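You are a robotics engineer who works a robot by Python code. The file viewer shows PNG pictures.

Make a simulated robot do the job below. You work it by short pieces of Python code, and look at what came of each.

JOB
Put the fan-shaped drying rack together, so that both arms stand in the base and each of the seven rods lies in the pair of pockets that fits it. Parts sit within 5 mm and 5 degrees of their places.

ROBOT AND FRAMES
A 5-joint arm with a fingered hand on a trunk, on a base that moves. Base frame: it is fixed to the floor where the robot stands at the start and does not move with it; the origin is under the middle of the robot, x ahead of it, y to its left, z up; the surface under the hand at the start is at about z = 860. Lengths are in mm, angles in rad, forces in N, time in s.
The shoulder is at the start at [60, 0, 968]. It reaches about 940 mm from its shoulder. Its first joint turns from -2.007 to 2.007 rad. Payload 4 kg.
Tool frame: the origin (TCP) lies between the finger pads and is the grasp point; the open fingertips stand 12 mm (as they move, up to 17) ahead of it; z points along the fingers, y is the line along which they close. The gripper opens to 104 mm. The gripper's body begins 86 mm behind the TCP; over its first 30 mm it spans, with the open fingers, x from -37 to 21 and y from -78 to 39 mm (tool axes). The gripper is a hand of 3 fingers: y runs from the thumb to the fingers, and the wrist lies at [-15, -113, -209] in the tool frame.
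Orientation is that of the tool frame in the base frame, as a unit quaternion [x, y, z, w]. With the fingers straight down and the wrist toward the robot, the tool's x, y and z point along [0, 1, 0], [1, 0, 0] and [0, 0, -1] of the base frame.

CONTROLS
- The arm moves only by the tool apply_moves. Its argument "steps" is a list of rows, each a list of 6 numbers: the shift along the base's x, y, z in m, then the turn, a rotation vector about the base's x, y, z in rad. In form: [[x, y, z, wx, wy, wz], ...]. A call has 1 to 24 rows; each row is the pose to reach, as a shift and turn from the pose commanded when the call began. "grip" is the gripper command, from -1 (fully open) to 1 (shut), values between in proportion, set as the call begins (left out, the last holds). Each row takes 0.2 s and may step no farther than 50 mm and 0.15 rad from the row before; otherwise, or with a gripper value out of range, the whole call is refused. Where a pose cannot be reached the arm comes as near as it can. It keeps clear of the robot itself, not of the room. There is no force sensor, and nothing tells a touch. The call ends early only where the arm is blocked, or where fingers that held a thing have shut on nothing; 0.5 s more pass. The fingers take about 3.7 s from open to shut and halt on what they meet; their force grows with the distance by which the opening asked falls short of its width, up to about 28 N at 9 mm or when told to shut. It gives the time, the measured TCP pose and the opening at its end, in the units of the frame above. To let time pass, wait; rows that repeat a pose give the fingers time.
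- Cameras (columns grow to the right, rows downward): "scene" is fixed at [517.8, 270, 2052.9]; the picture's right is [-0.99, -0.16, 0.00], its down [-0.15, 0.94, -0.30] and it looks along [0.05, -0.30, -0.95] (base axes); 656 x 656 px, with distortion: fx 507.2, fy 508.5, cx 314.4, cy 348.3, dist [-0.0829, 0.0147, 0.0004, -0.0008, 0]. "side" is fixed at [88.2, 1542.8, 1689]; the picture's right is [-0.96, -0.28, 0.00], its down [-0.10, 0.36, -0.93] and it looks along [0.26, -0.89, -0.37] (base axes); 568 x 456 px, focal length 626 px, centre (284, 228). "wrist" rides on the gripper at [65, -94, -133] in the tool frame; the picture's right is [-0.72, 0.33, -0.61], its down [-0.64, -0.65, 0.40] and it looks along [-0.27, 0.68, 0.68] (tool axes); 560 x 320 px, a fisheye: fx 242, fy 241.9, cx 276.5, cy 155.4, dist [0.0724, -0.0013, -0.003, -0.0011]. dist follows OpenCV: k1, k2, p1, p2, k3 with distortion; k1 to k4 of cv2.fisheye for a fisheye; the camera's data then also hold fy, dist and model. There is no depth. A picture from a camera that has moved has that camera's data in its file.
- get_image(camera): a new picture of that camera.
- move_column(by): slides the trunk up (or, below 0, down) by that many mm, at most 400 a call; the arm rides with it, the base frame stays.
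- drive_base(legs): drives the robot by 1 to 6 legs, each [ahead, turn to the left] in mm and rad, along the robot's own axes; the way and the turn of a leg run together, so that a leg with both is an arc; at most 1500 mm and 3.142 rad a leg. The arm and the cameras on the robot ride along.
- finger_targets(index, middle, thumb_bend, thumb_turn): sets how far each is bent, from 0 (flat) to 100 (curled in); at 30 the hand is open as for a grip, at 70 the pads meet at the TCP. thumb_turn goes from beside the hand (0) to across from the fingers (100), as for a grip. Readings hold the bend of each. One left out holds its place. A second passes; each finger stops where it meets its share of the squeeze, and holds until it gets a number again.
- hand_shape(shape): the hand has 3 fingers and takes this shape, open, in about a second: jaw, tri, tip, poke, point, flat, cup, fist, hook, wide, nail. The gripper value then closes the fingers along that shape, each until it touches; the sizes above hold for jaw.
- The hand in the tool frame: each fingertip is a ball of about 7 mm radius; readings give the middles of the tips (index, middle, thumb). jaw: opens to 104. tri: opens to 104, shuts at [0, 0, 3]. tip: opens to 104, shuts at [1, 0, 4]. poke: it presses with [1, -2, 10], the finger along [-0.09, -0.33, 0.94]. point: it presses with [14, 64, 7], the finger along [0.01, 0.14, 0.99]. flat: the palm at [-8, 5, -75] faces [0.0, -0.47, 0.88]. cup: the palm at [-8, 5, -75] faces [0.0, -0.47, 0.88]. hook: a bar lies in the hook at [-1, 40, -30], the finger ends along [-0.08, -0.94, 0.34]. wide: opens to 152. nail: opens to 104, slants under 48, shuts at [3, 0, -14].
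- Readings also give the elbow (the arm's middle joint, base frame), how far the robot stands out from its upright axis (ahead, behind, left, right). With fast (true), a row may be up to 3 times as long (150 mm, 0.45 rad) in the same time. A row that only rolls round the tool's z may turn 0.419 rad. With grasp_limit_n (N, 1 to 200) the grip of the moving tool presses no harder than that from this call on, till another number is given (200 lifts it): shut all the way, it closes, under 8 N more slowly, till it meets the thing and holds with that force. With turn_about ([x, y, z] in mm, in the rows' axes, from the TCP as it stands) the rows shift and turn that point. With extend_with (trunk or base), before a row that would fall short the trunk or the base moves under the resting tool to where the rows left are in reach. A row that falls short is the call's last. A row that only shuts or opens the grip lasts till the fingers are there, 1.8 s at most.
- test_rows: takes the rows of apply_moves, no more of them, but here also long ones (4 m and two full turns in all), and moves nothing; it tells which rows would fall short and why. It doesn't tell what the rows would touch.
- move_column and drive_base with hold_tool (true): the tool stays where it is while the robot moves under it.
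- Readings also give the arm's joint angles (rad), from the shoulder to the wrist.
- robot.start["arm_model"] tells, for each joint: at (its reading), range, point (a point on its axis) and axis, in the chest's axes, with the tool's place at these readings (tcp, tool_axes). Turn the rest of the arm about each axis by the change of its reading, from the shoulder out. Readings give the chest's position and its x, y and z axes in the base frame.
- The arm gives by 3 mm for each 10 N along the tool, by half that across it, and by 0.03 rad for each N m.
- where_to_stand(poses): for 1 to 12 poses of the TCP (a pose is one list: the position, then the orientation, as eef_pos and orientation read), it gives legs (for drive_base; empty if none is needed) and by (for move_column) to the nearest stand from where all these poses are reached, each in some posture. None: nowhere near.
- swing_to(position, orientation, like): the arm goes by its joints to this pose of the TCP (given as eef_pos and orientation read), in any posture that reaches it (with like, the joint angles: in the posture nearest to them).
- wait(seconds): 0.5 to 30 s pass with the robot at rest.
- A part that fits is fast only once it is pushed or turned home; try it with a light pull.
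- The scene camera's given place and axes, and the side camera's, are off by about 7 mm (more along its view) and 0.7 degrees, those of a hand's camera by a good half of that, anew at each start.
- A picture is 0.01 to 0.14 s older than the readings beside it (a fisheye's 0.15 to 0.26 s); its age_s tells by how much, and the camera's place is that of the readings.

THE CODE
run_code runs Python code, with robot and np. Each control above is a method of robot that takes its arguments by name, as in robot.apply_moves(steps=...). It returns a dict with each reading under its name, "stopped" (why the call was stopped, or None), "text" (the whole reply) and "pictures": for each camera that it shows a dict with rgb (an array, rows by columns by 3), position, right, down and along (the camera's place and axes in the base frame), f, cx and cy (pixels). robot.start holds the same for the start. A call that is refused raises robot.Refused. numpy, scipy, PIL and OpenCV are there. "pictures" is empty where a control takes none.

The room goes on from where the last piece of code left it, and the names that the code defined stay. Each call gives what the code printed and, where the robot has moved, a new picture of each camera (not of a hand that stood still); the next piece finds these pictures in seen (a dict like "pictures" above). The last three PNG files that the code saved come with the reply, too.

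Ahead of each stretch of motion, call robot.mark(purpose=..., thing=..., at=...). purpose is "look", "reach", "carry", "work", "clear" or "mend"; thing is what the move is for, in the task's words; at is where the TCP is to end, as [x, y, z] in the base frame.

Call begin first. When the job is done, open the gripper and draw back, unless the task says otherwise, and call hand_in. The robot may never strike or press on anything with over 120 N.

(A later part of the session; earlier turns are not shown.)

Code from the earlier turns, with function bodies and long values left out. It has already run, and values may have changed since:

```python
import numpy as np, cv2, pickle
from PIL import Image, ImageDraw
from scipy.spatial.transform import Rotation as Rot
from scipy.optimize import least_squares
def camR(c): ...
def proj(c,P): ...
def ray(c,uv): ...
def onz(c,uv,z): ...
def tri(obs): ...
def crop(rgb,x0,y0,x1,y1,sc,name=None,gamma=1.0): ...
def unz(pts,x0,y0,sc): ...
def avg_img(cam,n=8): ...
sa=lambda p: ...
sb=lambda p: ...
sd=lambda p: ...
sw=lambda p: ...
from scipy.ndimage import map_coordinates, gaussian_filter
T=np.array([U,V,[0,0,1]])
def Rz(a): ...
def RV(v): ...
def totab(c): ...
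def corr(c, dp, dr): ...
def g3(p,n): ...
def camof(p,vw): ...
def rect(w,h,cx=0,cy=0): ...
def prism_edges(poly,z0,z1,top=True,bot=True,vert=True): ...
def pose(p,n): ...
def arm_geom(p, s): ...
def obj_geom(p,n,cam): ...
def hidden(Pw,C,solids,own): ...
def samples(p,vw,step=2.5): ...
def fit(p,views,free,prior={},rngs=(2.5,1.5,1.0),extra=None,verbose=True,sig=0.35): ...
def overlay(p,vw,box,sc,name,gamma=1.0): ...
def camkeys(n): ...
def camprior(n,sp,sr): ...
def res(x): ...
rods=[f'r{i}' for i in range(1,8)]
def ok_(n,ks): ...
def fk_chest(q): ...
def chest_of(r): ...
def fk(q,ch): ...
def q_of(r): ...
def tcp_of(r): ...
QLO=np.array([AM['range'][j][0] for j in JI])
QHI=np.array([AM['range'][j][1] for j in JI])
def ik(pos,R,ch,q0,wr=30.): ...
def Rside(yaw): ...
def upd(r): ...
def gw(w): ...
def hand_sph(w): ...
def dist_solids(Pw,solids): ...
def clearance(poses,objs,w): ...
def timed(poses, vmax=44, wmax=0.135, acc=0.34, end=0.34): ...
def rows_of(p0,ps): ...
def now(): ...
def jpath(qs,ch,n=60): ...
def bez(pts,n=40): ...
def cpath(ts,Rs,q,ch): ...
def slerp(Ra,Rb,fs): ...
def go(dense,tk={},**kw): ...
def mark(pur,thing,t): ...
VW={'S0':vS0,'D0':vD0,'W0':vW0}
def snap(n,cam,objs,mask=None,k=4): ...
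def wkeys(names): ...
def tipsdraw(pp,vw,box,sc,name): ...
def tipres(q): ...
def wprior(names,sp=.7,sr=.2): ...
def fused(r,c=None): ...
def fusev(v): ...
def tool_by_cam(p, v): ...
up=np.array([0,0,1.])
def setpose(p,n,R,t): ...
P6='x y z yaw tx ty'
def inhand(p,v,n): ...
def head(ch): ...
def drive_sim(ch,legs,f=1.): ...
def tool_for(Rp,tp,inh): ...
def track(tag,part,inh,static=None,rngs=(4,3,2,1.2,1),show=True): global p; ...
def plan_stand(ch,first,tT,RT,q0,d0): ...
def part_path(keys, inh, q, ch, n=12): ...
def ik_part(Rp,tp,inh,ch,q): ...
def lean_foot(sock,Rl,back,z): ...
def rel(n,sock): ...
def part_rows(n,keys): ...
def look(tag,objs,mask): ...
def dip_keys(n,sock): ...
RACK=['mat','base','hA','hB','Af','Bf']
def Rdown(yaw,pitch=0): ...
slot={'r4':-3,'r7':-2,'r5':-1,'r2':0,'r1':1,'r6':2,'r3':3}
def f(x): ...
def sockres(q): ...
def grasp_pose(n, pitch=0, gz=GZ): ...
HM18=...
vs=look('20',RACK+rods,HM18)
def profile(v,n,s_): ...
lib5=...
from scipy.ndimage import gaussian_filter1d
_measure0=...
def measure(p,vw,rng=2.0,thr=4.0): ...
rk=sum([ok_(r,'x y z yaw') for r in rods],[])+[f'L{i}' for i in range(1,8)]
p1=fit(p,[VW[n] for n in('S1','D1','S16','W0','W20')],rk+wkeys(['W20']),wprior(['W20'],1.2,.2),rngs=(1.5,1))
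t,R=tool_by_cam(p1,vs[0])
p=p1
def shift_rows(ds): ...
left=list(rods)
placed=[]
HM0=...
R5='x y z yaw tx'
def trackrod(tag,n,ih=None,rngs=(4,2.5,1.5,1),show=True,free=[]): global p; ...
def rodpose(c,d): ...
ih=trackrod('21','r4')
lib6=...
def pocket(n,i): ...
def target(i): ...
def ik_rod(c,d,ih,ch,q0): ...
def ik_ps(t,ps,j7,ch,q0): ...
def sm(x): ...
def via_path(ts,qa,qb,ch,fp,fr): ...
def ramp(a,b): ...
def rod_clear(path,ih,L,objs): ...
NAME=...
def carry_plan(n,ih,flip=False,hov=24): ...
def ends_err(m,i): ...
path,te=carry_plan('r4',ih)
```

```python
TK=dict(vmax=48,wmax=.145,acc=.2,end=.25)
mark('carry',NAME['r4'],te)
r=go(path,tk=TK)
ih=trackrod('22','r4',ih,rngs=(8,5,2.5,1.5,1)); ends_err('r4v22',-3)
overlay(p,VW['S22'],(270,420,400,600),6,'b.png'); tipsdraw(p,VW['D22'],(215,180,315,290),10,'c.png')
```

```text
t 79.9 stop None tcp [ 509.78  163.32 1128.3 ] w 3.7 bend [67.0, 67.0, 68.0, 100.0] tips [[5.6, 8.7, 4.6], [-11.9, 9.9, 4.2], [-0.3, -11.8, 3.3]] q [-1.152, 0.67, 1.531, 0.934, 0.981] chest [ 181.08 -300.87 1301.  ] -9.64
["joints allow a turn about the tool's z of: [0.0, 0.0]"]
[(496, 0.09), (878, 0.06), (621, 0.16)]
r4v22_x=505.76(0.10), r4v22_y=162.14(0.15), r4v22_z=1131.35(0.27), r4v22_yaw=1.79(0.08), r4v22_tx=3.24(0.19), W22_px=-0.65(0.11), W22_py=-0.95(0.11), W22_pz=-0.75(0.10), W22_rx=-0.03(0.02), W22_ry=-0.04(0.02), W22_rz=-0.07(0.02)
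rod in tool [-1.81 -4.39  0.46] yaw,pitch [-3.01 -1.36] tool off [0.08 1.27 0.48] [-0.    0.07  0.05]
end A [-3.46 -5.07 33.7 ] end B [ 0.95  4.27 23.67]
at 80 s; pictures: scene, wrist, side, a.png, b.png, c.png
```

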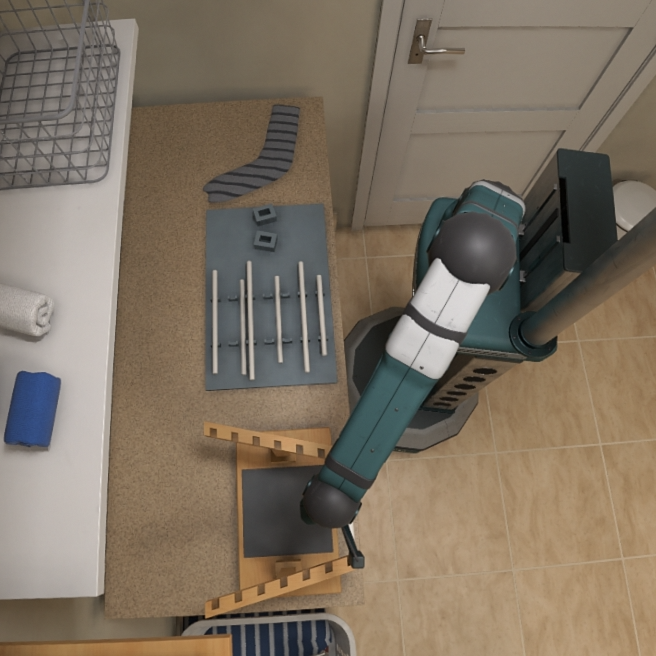

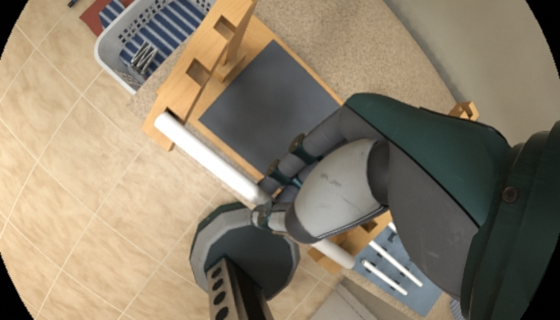

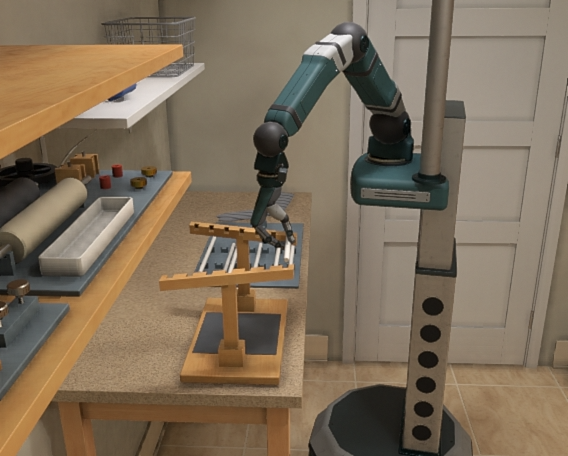

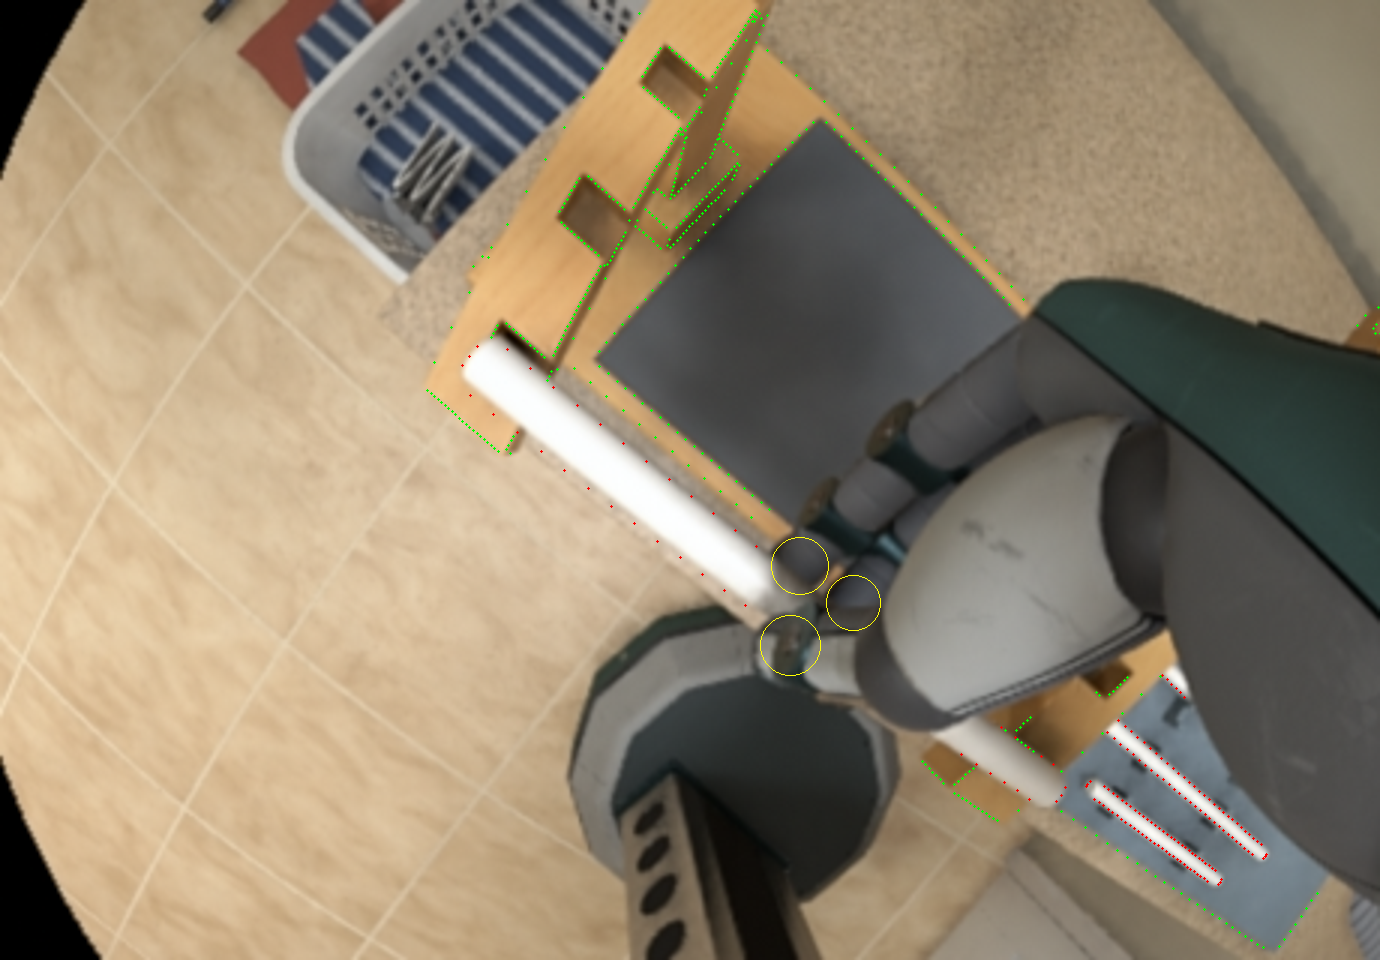

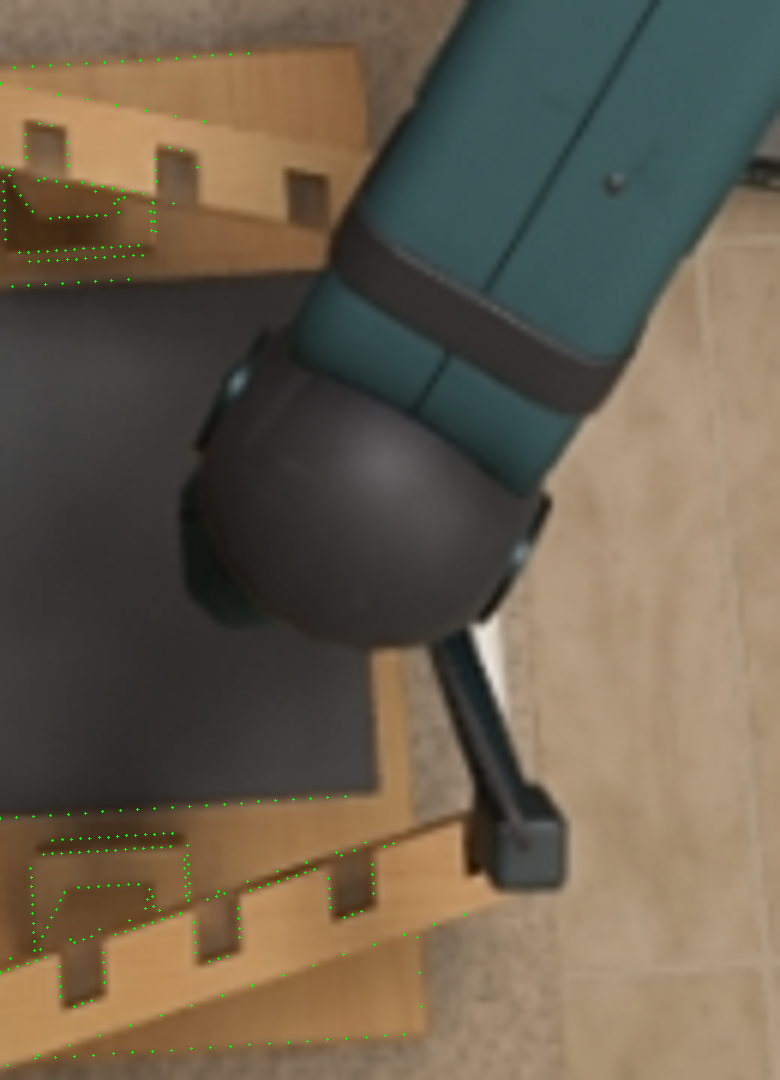

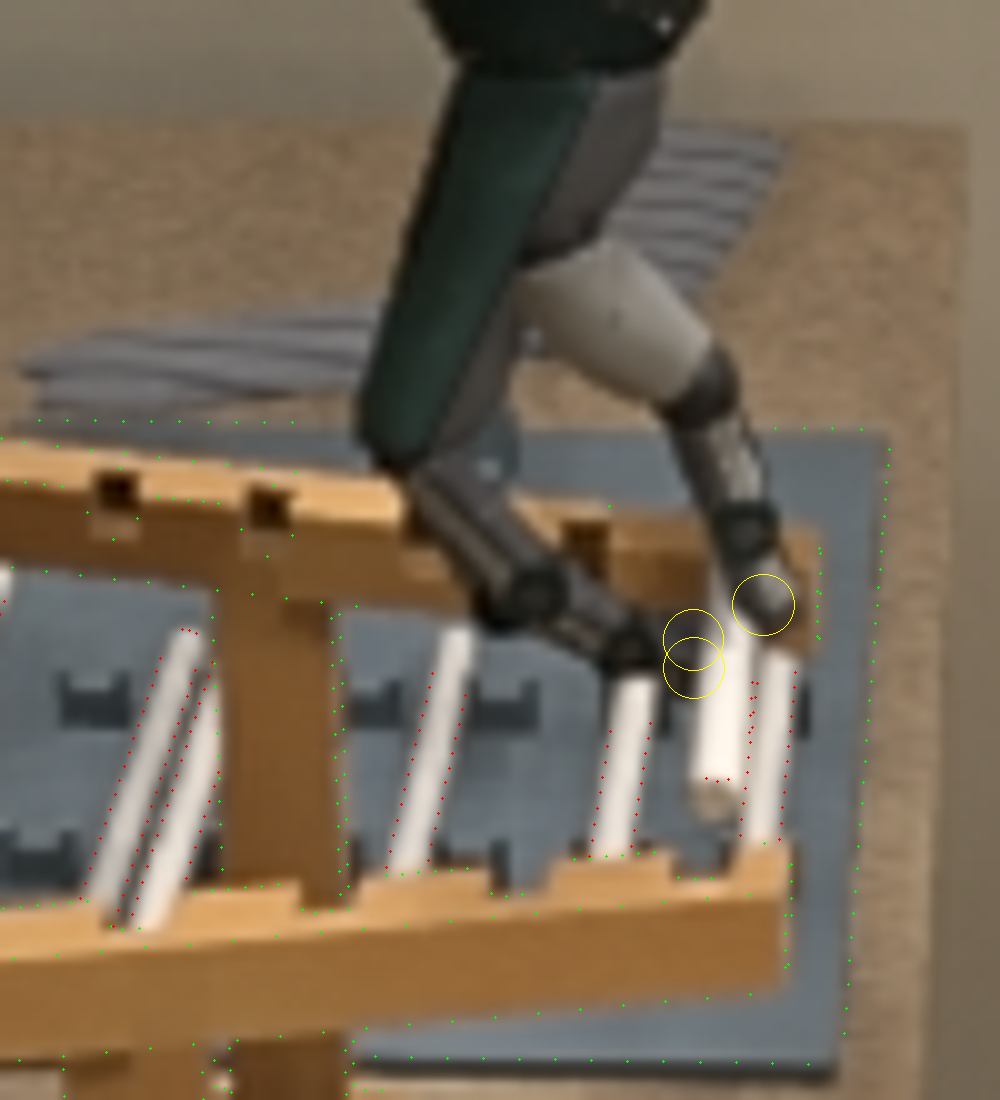

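```python
overlay(p,VW['W22'],(135,90,285,220),8,'a.png',gamma=1.5); overlay(p,VW['W22'],(290,205,400,295),9,'b.png'); 
def roddraw(v,m,box,sc,name):
    im=crop(v['c']['rgb'],*box,sc); dr=ImageDraw.Draw(im); cm=camof(p,v); R,t=pose(p,m); L=p['L'+m[1]]; a=np.linspace(0,2*np.pi,17)
    for s_ in(-1,1):
        for x,y in (proj(cm,t+np.stack([6*np.cos(a),a*0+s_*L/2,6*np.sin(a)],1)@R.T)-box[:2]+.5)*sc-.5: dr.ellipse([x-1.5,y-1.5,x+1.5,y+1.5],fill=(255,0,0))
    E=obj_geom(p,m,cm)[0]
    for e in E[:2]:
        for x,y in (proj(cm,np.linspace(e[0],e[1],20))-box[:2]+.5)*sc-.5: dr.ellipse([x-1.5,y-1.5,x+1.5,y+1.5],fill=(255,0,0))
    im.save(name)
roddraw(VW['D22'],'r4v22',(265,225,310,280),18,'c.png')
```

```text
at 80 s; pictures: a.png, b.png, c.png
```

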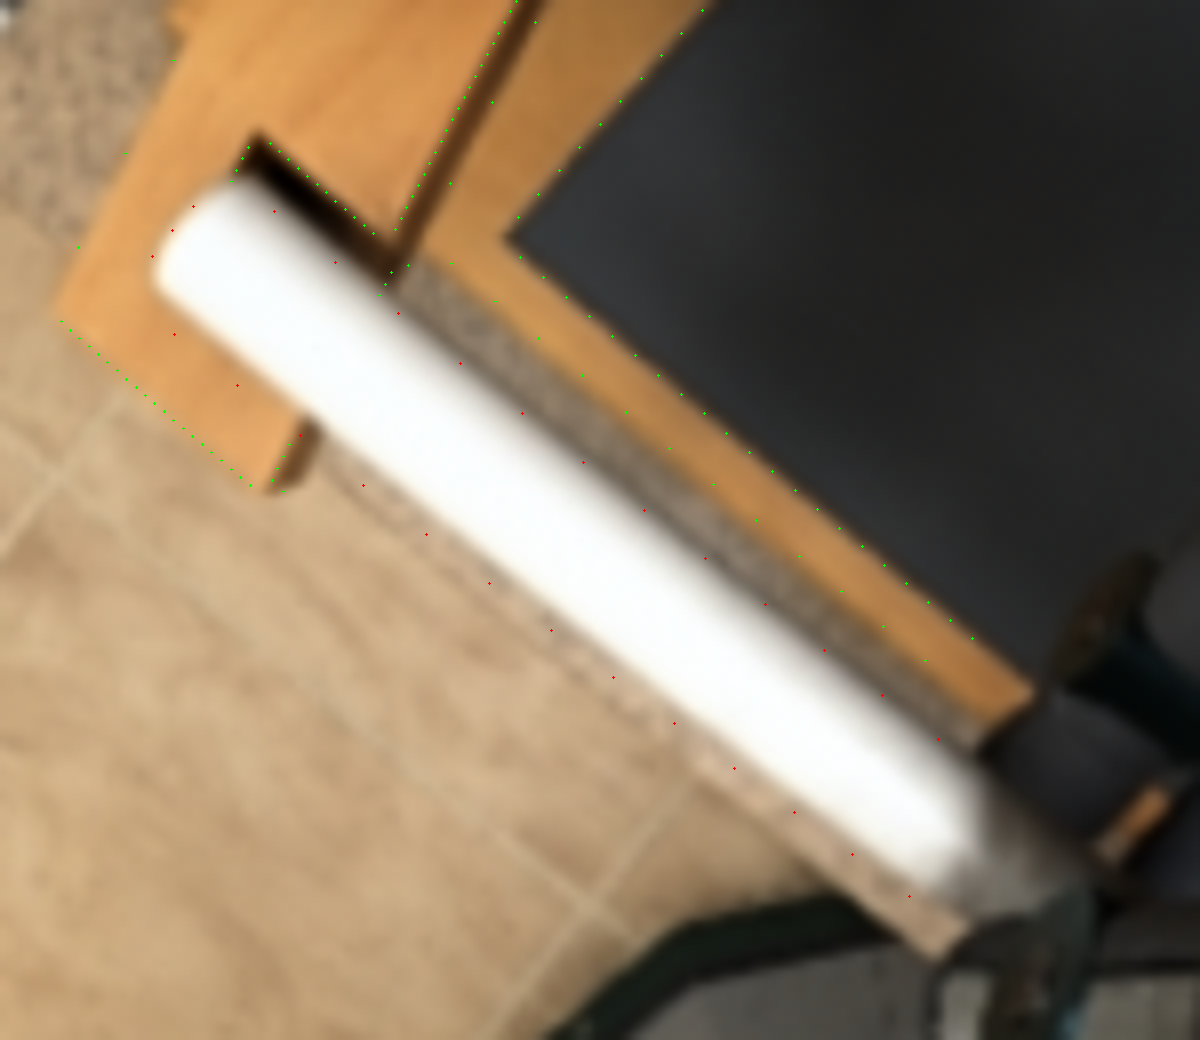

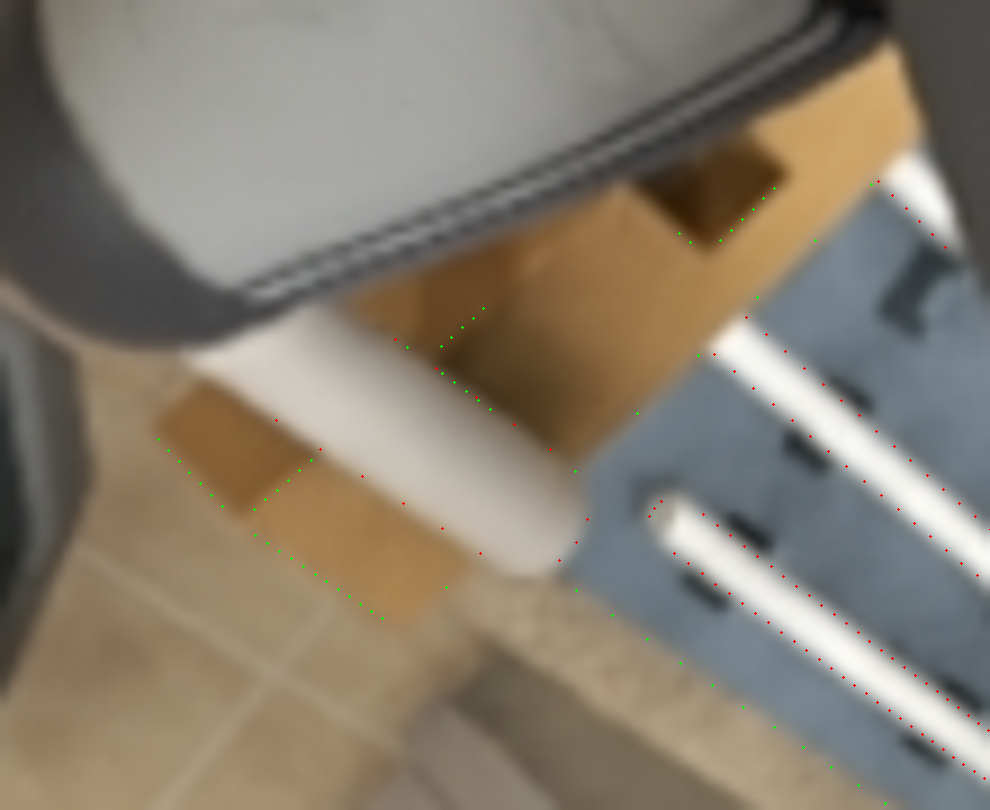

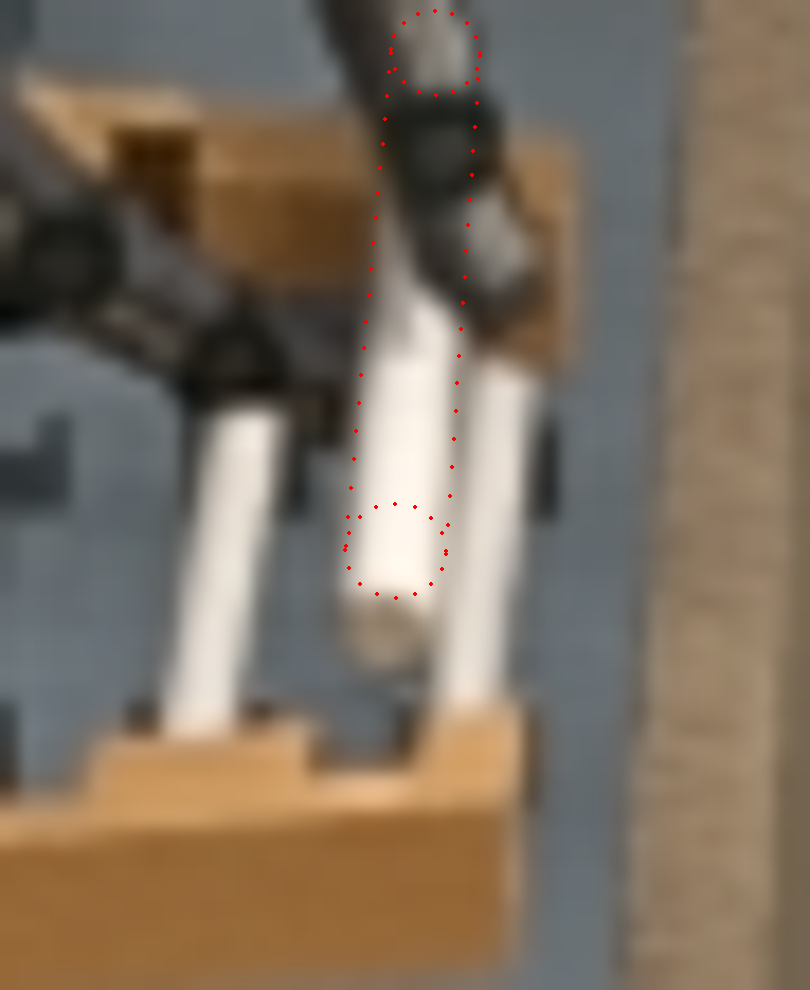

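```python
lib7=r'''
if '_measure1' not in globals(): _measure1=measure
def measure(p,vw,rng=2.0,thr=4.0):
    n=vw.get('held')
    if not n: return _measure1(p,vw,rng,thr)
    sk=list(vw.get('skip',[])); vw['skip']=sk+[n]; out=_measure1(p,vw,min(rng,3),thr); vw['skip']=sk
    v2=dict(vw)
    if vw['k']=='side': v2.pop('bm',None)
    d=samples(p,v2,1.5).get(n)
    if d is None: return out
    L=[]; ss=np.arange(-rng-4,rng+4.01,.125)
    for i,t,uv,nr in zip(d['idx'],d['t'],d['uv'],d['nr']):
        if vw['k']=='side' and ((i<2 and not .68<t<.93) or 2<=i<5): continue
        tg=np.array([nr[1],-nr[0]]); pr=0
        for o in (-.8,0,.8):
            q=uv+nr*ss[:,None]+o*tg; pr=pr+np.stack([map_coordinates(s,[q[:,1],q[:,0]],prefilter=False,mode='nearest') for s in vw['sp']],-1)/3
        cam=camof(p,vw); R,c=pose(p,n); Ln=p['L'+n[1]]
        inner=proj(cam,c+R[:,1]*((t-.5)*Ln if i<2 else 0))[0]; sg=np.sign((inner-uv)@nr)
        s2=ss[4:-4]; win=abs(s2)<=rng
        for kind in('lum','chr'):
            y=pr@[.3,.5,.2] if kind=='lum' else pr@[-1,0,1.04]
            g=(y[8:]-y[:-8])*sg; j=int(np.where(win,g*np.exp(-.5*(s2/(1.2*rng))**2),-1e9).argmax())
            while 1<j<len(g)-2 and max(g[j-1],g[j+1])>g[j]: j+=1 if g[j+1]>g[j-1] else -1
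            if abs(s2[j])>rng+.2: continue
            off=s2[j]+.125*.5*(g[j-1]-g[j+1])/(g[j-1]-2*g[j]+g[j+1]-1e-9)
            if kind=='lum':
                if g[j]<8: continue
                tail=g[int(np.clip(j+sg*14,0,len(g)-1))]/g[j]
                if vw['k']=='wrist':
                    if tail>.42: continue
                    off-=sg*max(0,tail-.12)*1.2; w=min(1,g[j]/25)
                elif i<2: w=.5
                else: w=1
            else:
                if g[j]<7 or vw['k']!='wrist': continue
                w=min(.6,g[j]/35)
            L.append((i,t,nr,uv+nr*off,w))
    if L: out[n]=dict(zip(('idx','t','nr','m','w'),map(np.array,zip(*L))))
    return out
def trackrod(tag,n,ih=None,rngs=(4,2.5,1.5,1),show=True,free=[],sc=.6,again=False):
    global p
    m=n+'v'+tag; vs=[VW[a+tag] for a in 'WSD'] if again else look(tag,RACK+left+placed+[m],HM0); t,R=vs[0]['tcp']
    for v in vs: v['held']=m if ih is not None else None
    setpose(p,m,*(pose(p,n) if ih is None else rodpose(t+R@ih[1],R@ih[0])))
    def ex(q):
        r=sockres(q) if free else []
        if ih is not None:
            t,R=tool_by_cam(q,vs[0]); Rr,tr=pose(q,m); r+=list((R.T@(tr-t)-ih[1])/sc)+list(np.degrees(np.cross(R.T@Rr[:,1],ih[0]))/3)
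        return r
    p=fit(p,vs,ok_(m,R5)+wkeys(['W'+tag])+free,wprior(['W'+tag],1.5,.25),rngs=rngs,extra=ex)
    t,R=tool_by_cam(p,vs[0]); Rr,tr=pose(p,m); d=R.T@Rr[:,1]; d*=np.sign(d[0]); c=R.T@(tr-t)
    print('rod in tool',c,'yaw,pitch',np.degrees(d[1:]),'tool off',t-vs[0]['tcp'][0],np.degrees(Rot.from_matrix(R@vs[0]['tcp'][1].T).as_rotvec()))
    if show: sheet(vs,m,'a.png')
    return d,c
def sheet(vs,m,name):
    R,t=pose(p,m); L=p['L'+m[1]]; S=Image.new('RGB',(1440,960)); a=np.linspace(0,2*np.pi,13)
    for ci,v in enumerate(vs):
        cm=camof(p,v); h=40 if v['k']=='wrist' else 20; sc=240//h; Hh,Ww=v['c']['rgb'].shape[:2]
        for ri,s_ in enumerate((1,-1)):
            x,y=proj(cm,t+R[:,1]*s_*L/2)[0].round().astype(int); x=int(np.clip(x,h,Ww-h)); y=int(np.clip(y,h,Hh-h)); box=(x-h,y-h,x+h,y+h)
            im=overlay(p,v,box,sc,None); dr=ImageDraw.Draw(im); E=obj_geom(p,m,cm)[0]
            Pw=np.r_[t+np.stack([6*np.cos(a),a*0+s_*L/2,6*np.sin(a)],1)@R.T,np.linspace(*E[0],60),np.linspace(*E[1],60)]
            for x,y in (proj(cm,Pw)-box[:2]+.5)*sc-.5: dr.ellipse([x-1,y-1,x+1,y+1],fill=(255,0,0))
            S.paste(im,(480*ci,480*ri))
    S.save(name)
'''
open('lib7.py','w').write(lib7); exec(lib7)
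t,R=tool_by_cam(p,VW['W21']); Rr,tr=pose(p,'r4v21'); ih21=(R.T@Rr[:,1],R.T@(tr-t))
ih=trackrod('22','r4',ih21,rngs=(6,4,2.5,1.5,1),again=True); ends_err('r4v22',-3)
```

```text
[(515, 0.09), (878, 0.06), (631, 0.16)]
r4v22_x=506.17(0.08), r4v22_y=163.53(0.14), r4v22_z=1128.03(0.25), r4v22_yaw=1.34(0.06), r4v22_tx=0.24(0.20), W22_px=-0.65(0.11), W22_py=-0.95(0.11), W22_pz=-0.76(0.10), W22_rx=-0.03(0.02), W22_ry=-0.04(0.02), W22_rz=-0.07(0.02)
rod in tool [-0.44 -2.05  2.88] yaw,pitch [-0.85  0.77] tool off [0.08 1.27 0.49] [-0.    0.07  0.05]
end A [-2.3  -3.52 25.46] end B [ 0.63  5.5  25.26]
at 80 s; pictures: a.png
```

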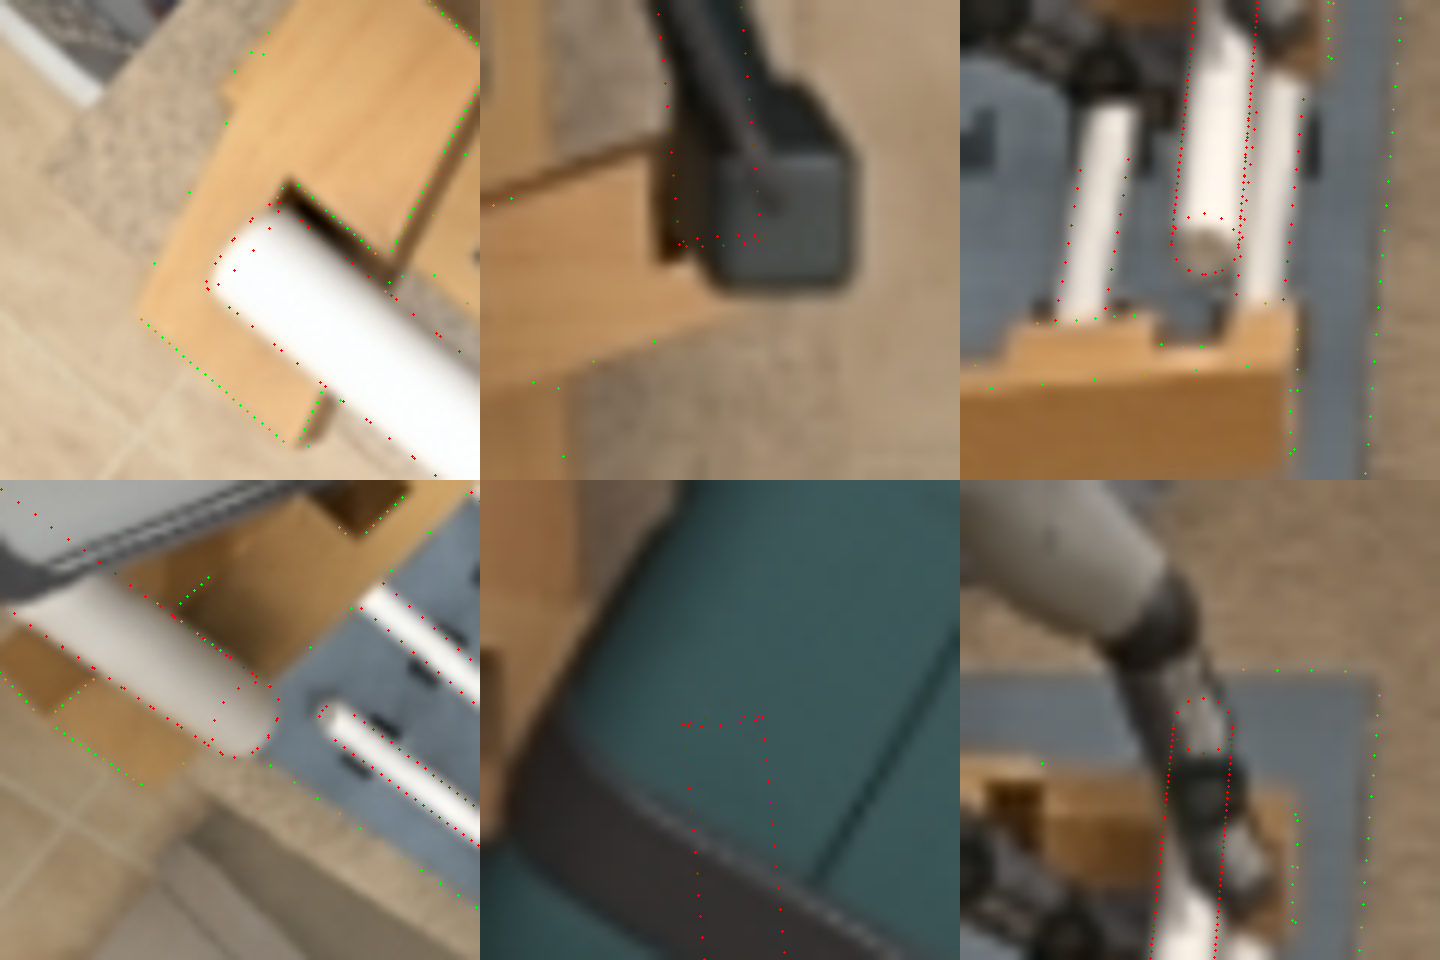

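```python
def lower_rows(m,i,zs):
    q,ch=now(); t0,R0=fk(q,ch)[:2]; Rr,tr=pose(p,m); ihk=(R0.T@Rr[:,1],R0.T@(tr-t0)); c,d=target(i); ps=[]
    for z in zs:
        q=ik_rod(c+z*up,d,ihk,ch,q); ps.append(fk(q,ch)[:2])
    print('q',q); return rows_of((t0,R0),ps)
r=upd(robot.apply_moves(steps=lower_rows('r4v22',-3,(19,12,7,3.5,.8))))
ih=trackrod('23','r4',ih); ends_err('r4v23',-3)
```

```text
q [-1.15  0.71  1.54  0.88  1.  ]
t 81.1 stop None tcp [ 511.3  163.7 1104.1] w 3.7 bend [67.0, 68.0, 68.0, 100.0] tips [[5.6, 8.7, 4.6], [-10.5, 9.6, 3.6], [-0.3, -11.8, 3.3]] q [-1.148, 0.707, 1.541, 0.885, 0.991] chest [ 181.32 -300.72 1301.  ] -9.64
["joints allow a turn about the tool's z of: [0.0, 0.0]"]
[(571, 0.09), (875, 0.07), (601, 0.16)]
r4v23_x=507.41(0.08), r4v23_y=162.96(0.27), r4v23_z=1104.41(0.50), r4v23_yaw=0.60(0.07), r4v23_tx=0.13(0.49), W23_px=-0.40(0.08), W23_py=0.56(0.08), W23_pz=-0.60(0.06), W23_rx=0.06(0.02), W23_ry=-0.02(0.02), W23_rz=0.01(0.01)
rod in tool [-0.27 -2.01  2.91] yaw,pitch [-0.81  1.02] tool off [-0.66  0.26  0.43] [ 0.06 -0.03  0.01]
end A [ 0.15 -4.09  1.66] end B [0.65 4.9  1.8 ]
at 81 s; pictures: scene, wrist, side, a.png
```

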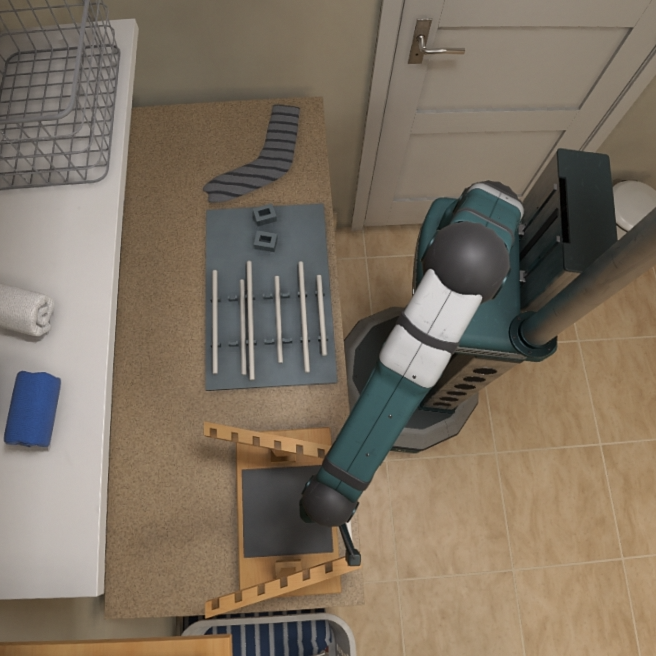

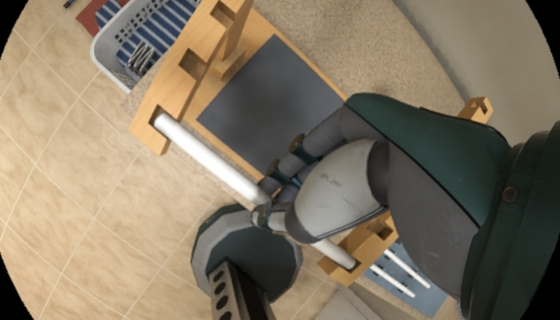

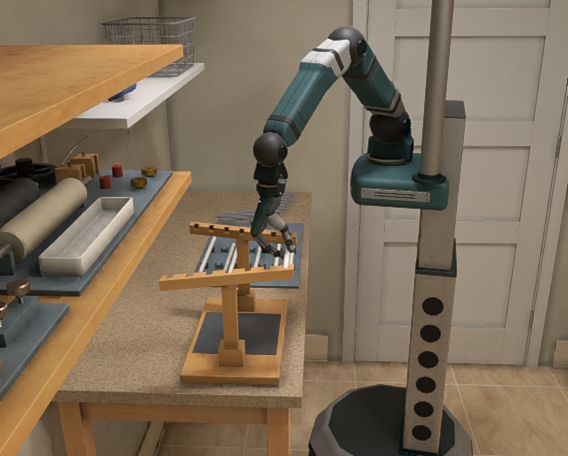

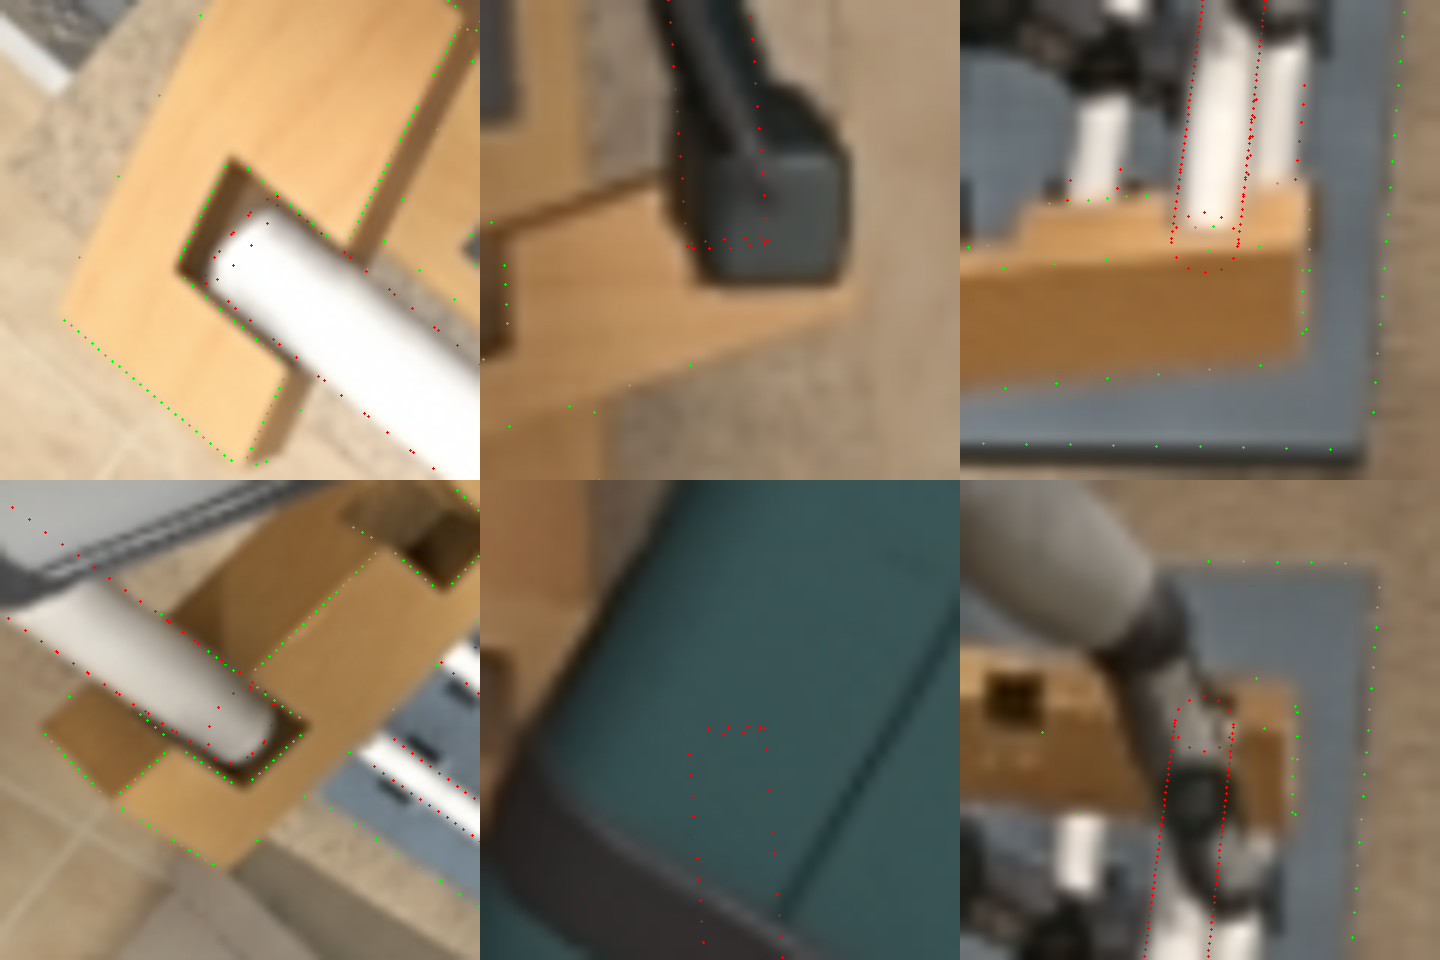

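```python
def fetch_plan(n,pitch=0,gz=2.8,hov=0,w=24,flip=False):
    q,ch=now(); t0,R0=fk(q,ch)[:2]; tg,Rg=grasp_pose(n,pitch,gz); th=tg+hov*up
    qg,e,er=ik(th,Rg,ch,[-.17,1,2.2,-.7,0]); print('grasp',tg,qg,e,er)
    a=t0-14*R0[:,2]; ts=np.r_[bez([t0,a],4)[:-1],bez([a,a-25*R0[:,2]+[0,-10,45],[max(t0[0],580),t0[1]-300,1230],[th[0]+max(0,600-th[0])*.5,th[1],1100],th-15*Rg[:,2]],50),bez([th-15*Rg[:,2],th],4)[1:]]
    path,Q=via_path(ts,q,qg,ch,ramp(.25,.93),ramp(.06,.9) if flip else ramp(.06,.8))
    print('rows',len(timed(path,**TK)),clearance(path,RACK+placed+left,w),'past start',clearance(path[8:],['Af','Bf']+placed,w),'q4max',Q[:,2].max().round(2))
    return path,tg
def settle(n):
    setpose(p,n+'p',*rodpose(*target(slot[n]))); placed.append(n+'p')
def pregrasp(tag,n):
    global p
    vs=look(tag,RACK+left+placed,HM18)
    p=fit(p,vs[:1],wkeys(['W'+tag]),wprior(['W'+tag],1.2,.2),rngs=(3,2,1))
    t,R=tool_by_cam(p,vs[0]); Rr,tr=pose(p,n); print('rod in tool',R.T@(tr-t),np.degrees((R.T@Rr[:,1])[1:]),'tool off',t-vs[0]['tcp'][0])
    m=placed[-1]; p1=fit(p,vs[1:],ok_(m,R5),rngs=(2,1)); p0=p; p=p1; ends_err(m,slot[m[:2]]); p=p0
    return R.T@Rr[:,1],R.T@(tr-t)
q,ch=now(); t0_,R0_=fk(q,ch)[:2]
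mark('clear',NAME['r4'],t0_)
r=upd(robot.apply_moves(steps=shift_rows([[0,0,-1.2]]),grip=gw(24)))
settle('r4')
path,tg=fetch_plan('r7',pitch=10)
```

```text
t 81.8 stop None tcp [ 511.31  161.03 1104.  ] w 9.3 bend [65.0, 65.0, 67.0, 100.0] tips [[6.4, 11.7, 5.1], [-10.7, 13.2, 3.7], [0.2, -15.1, 4.5]] q [-1.148, 0.709, 1.545, 0.881, 0.991] chest [ 181.2 -300.8 1301. ] -9.64
["joints allow a turn about the tool's z of: [0.0, 0.0]"]
grasp [ 524.54 -293.23  891.84] [-0.18  0.97  2.54 -0.84  0.  ] [-0.  0. -0.] [-0.01 -0.   -0.  ]
rows 18 {'r4p': (0.4, 0, 13), 'Bf': (30.4, 13, 9), 'r6': (-9.3, 55, 7), 'r7': (2.9, 54, 13), 'mat': (7.1, 55, 8), 'table': (15.6, 55, 8), 'r5': (49.8, 55, 7)} past start {'Bf': (30.4, 5, 9), 'r4p': (23.7, 0, 9), 'table': (15.6, 47, 8)} q4max 2.55
at 82 s; pictures: scene, wrist, side
```

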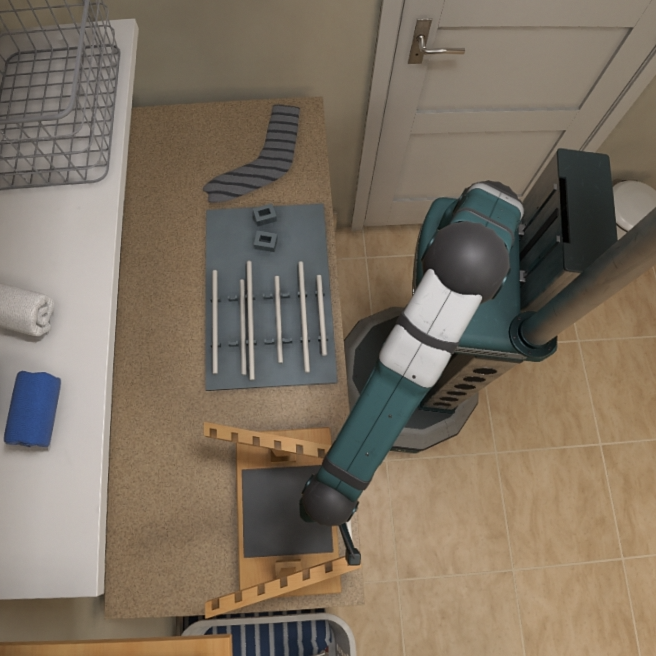

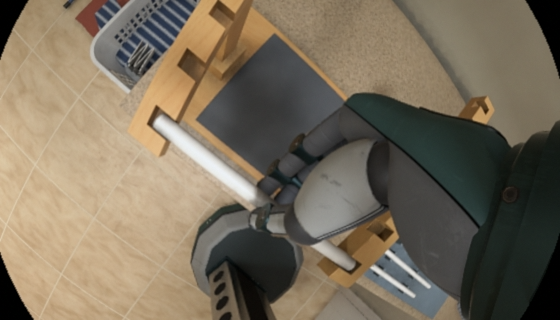

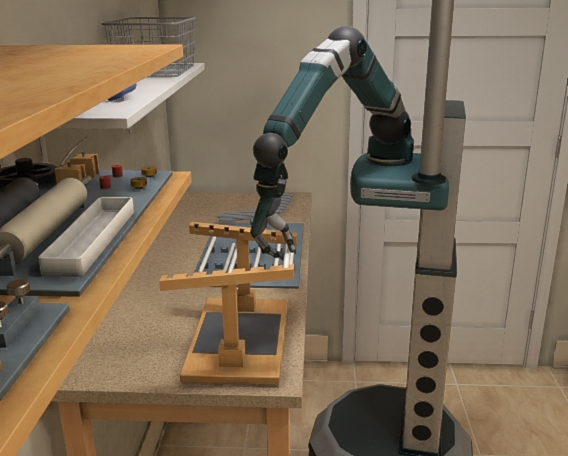

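```python
def hand_sph(w):
    h=w/2+7.3
    return np.array([[-15,-113,-209,38],[-15,-80,-165,42],[-15,-60,-138,42],[-12,-35,-110,32],[-8,-5,-88,30],[-5,25,-70,26],[0,28+h*.55,-35,12],[0,9.5+h*.95,-8,10],[6,h,4,7],[-11,h,4,7],[0,-35,-85,20],[0,-22-h*.4,-55,14],[0,-7-h*.9,-16,10],[0,-h-1.5,3,7],[65,-94,-133,22]],float)
w=robot.get_image(camera='wrist')['pictures']['wrist']; crop(w['rgb'],130,90,400,300,4,'a.png')
d_=robot.get_image(camera='side')['pictures']['side']; crop(d_['rgb'],215,190,315,290,8,'b.png')
path,tg=fetch_plan('r7',pitch=10)
print(robot.test_rows(steps=rows_of(path[0],timed(path,**TK)))['text'])
```

```text
grasp [ 524.54 -293.23  891.84] [-0.18  0.97  2.54 -0.84  0.  ] [-0.  0. -0.] [-0.01 -0.   -0.  ]
rows 18 {'r4p': (3.2, 0, 13), 'Bf': (31.3, 13, 9), 'r6': (-2.2, 55, 7), 'r7': (5.7, 54, 13), 'mat': (8.0, 55, 8), 'table': (16.6, 55, 8), 'r5': (55.6, 55, 6)} past start {'Bf': (31.3, 5, 9), 'r4p': (24.8, 0, 9), 'table': (16.6, 47, 8)} q4max 2.55
every row is in reach
fingertips at the last pose, as now bent (base frame): [[593.0, -159.0, 883.0], [596.0, -176.0, 884.0], [555.0, -174.0, 892.0]]
at 82 s; pictures: scene, wrist, side, a.png, b.png
```

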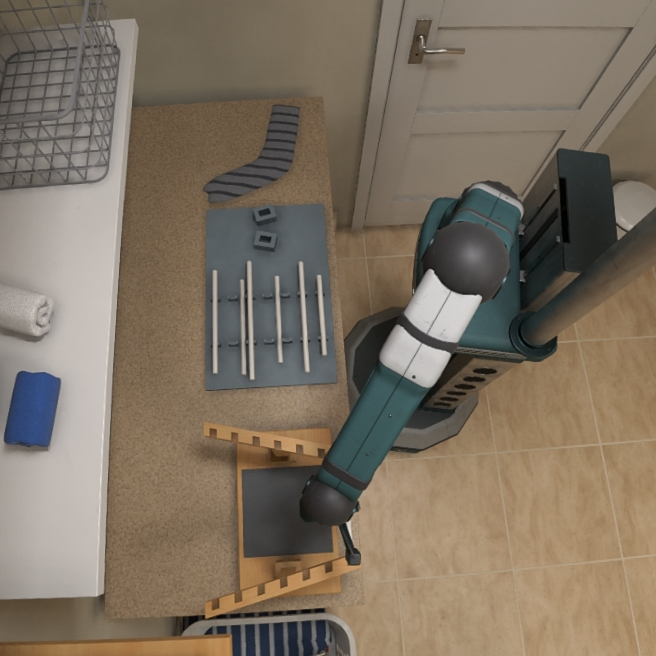

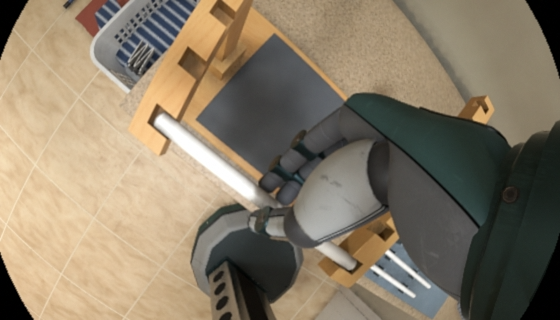

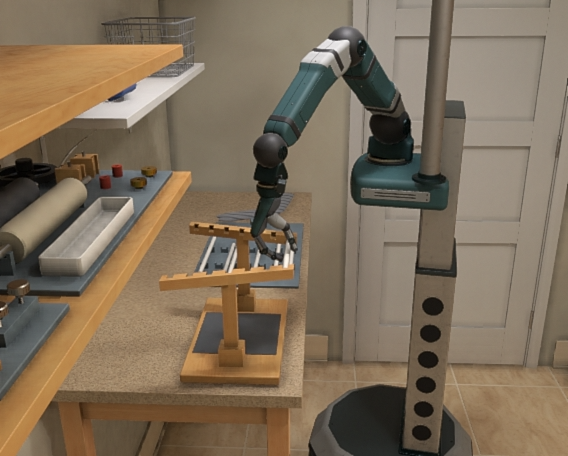

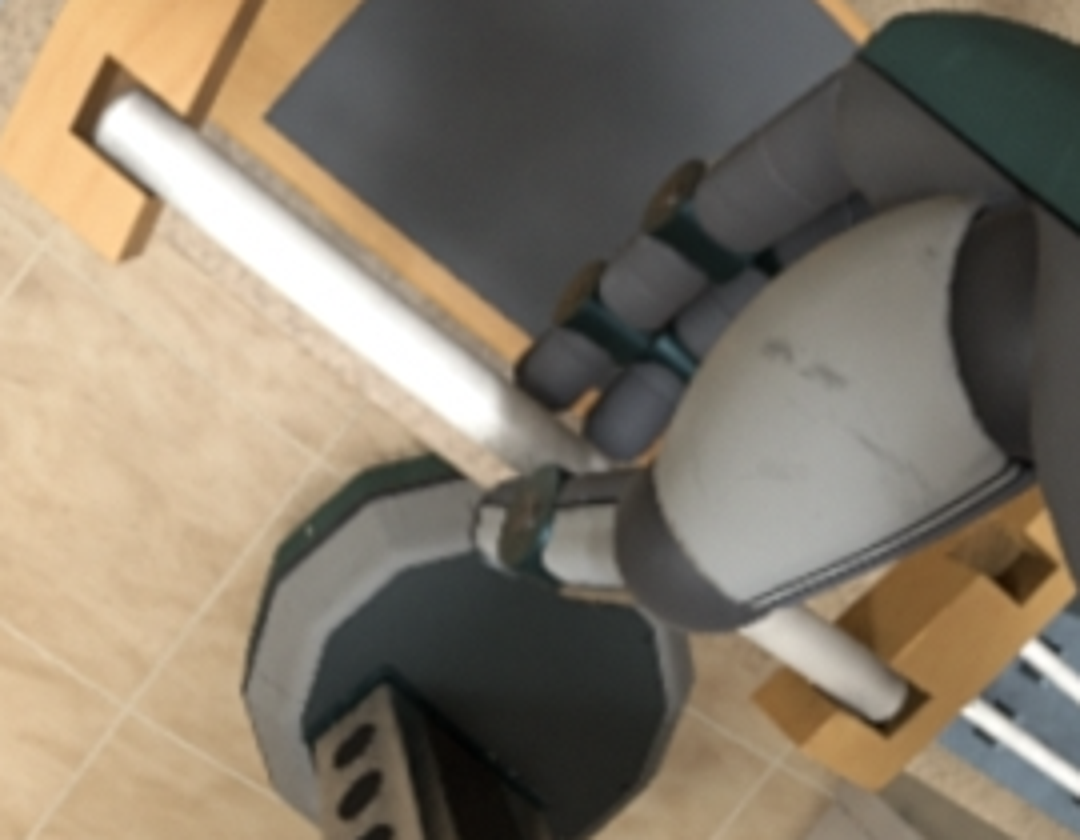

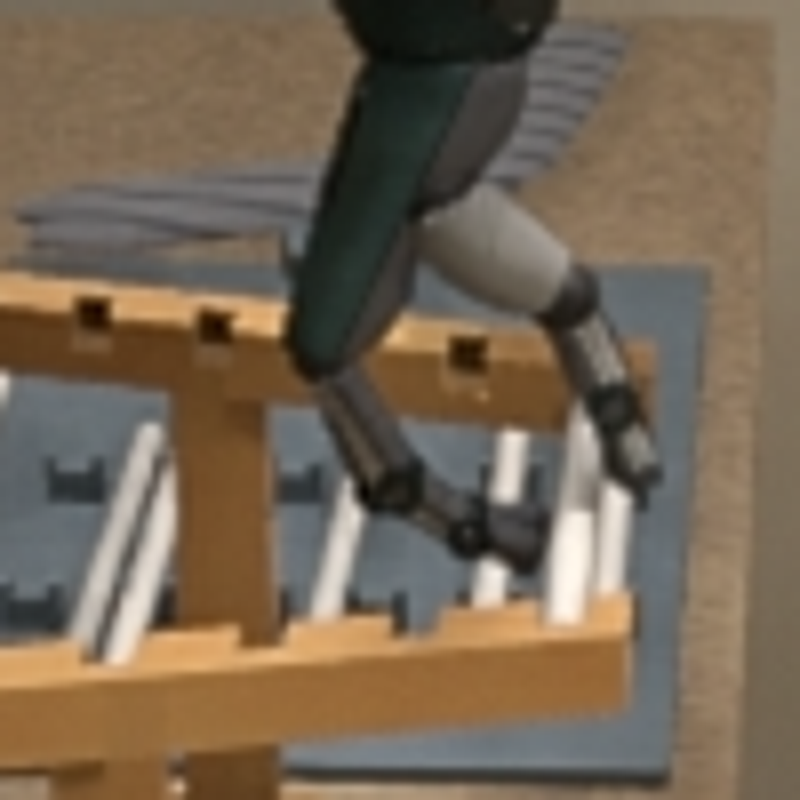

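```python
path,tg=fetch_plan('r7',pitch=9,w=19,hov=0)
mark('reach',NAME['r7'],tg)
r=go(path,tk=TK,grip=gw(19))
ih=pregrasp('24','r7')
```

```text
grasp [ 524.49 -293.23  891.88] [-0.18  0.98  2.54 -0.87  0.  ] [-0.  0. -0.] [-0.01 -0.   -0.  ]
rows 18 {'r4p': (0.7, 0, 13), 'Bf': (32.4, 13, 9), 'r6': (0.3, 55, 7), 'r7': (3.3, 54, 13), 'mat': (8.8, 55, 8), 'table': (17.3, 55, 8), 'r5': (57.7, 55, 6)} past start {'Bf': (32.4, 5, 9), 'r4p': (24.0, 0, 9), 'table': (17.3, 47, 8)} q4max 2.55
t 86.1 stop None tcp [ 525.2  -294.06  890.4 ] w 18.4 bend [62.0, 65.0, 63.0, 100.0] tips [[6.4, 17.6, 4.8], [-10.8, 15.0, 3.6], [-0.6, -17.3, 2.4]] q [-0.176, 0.977, 2.545, -0.871, -0.003] chest [ 180.73 -301.1  1299.9 ] -9.65
["joints allow a turn about the tool's z of: [0.0, 0.0]"]
[(175, 0.09)]
W24_px=0.19(0.37), W24_py=1.07(0.26), W24_pz=-0.38(0.18), W24_rx=0.29(0.06), W24_ry=-0.09(0.09), W24_rz=0.07(0.03)
rod in tool [-2.26 -1.49  2.06] [0.18 0.12] tool off [-0.32  0.01  0.05]
[(1012, 0.08), (652, 0.16)]
r4p_x=506.47(0.20), r4p_y=161.37(0.25), r4p_z=1112.21(2.07), r4p_yaw=0.37(0.22), r4p_tx=0.62(1.33)
end A [-0.44 -5.67 10.27] end B [-0.67  3.33  8.8 ]
at 86 s; pictures: scene, wrist, side
```

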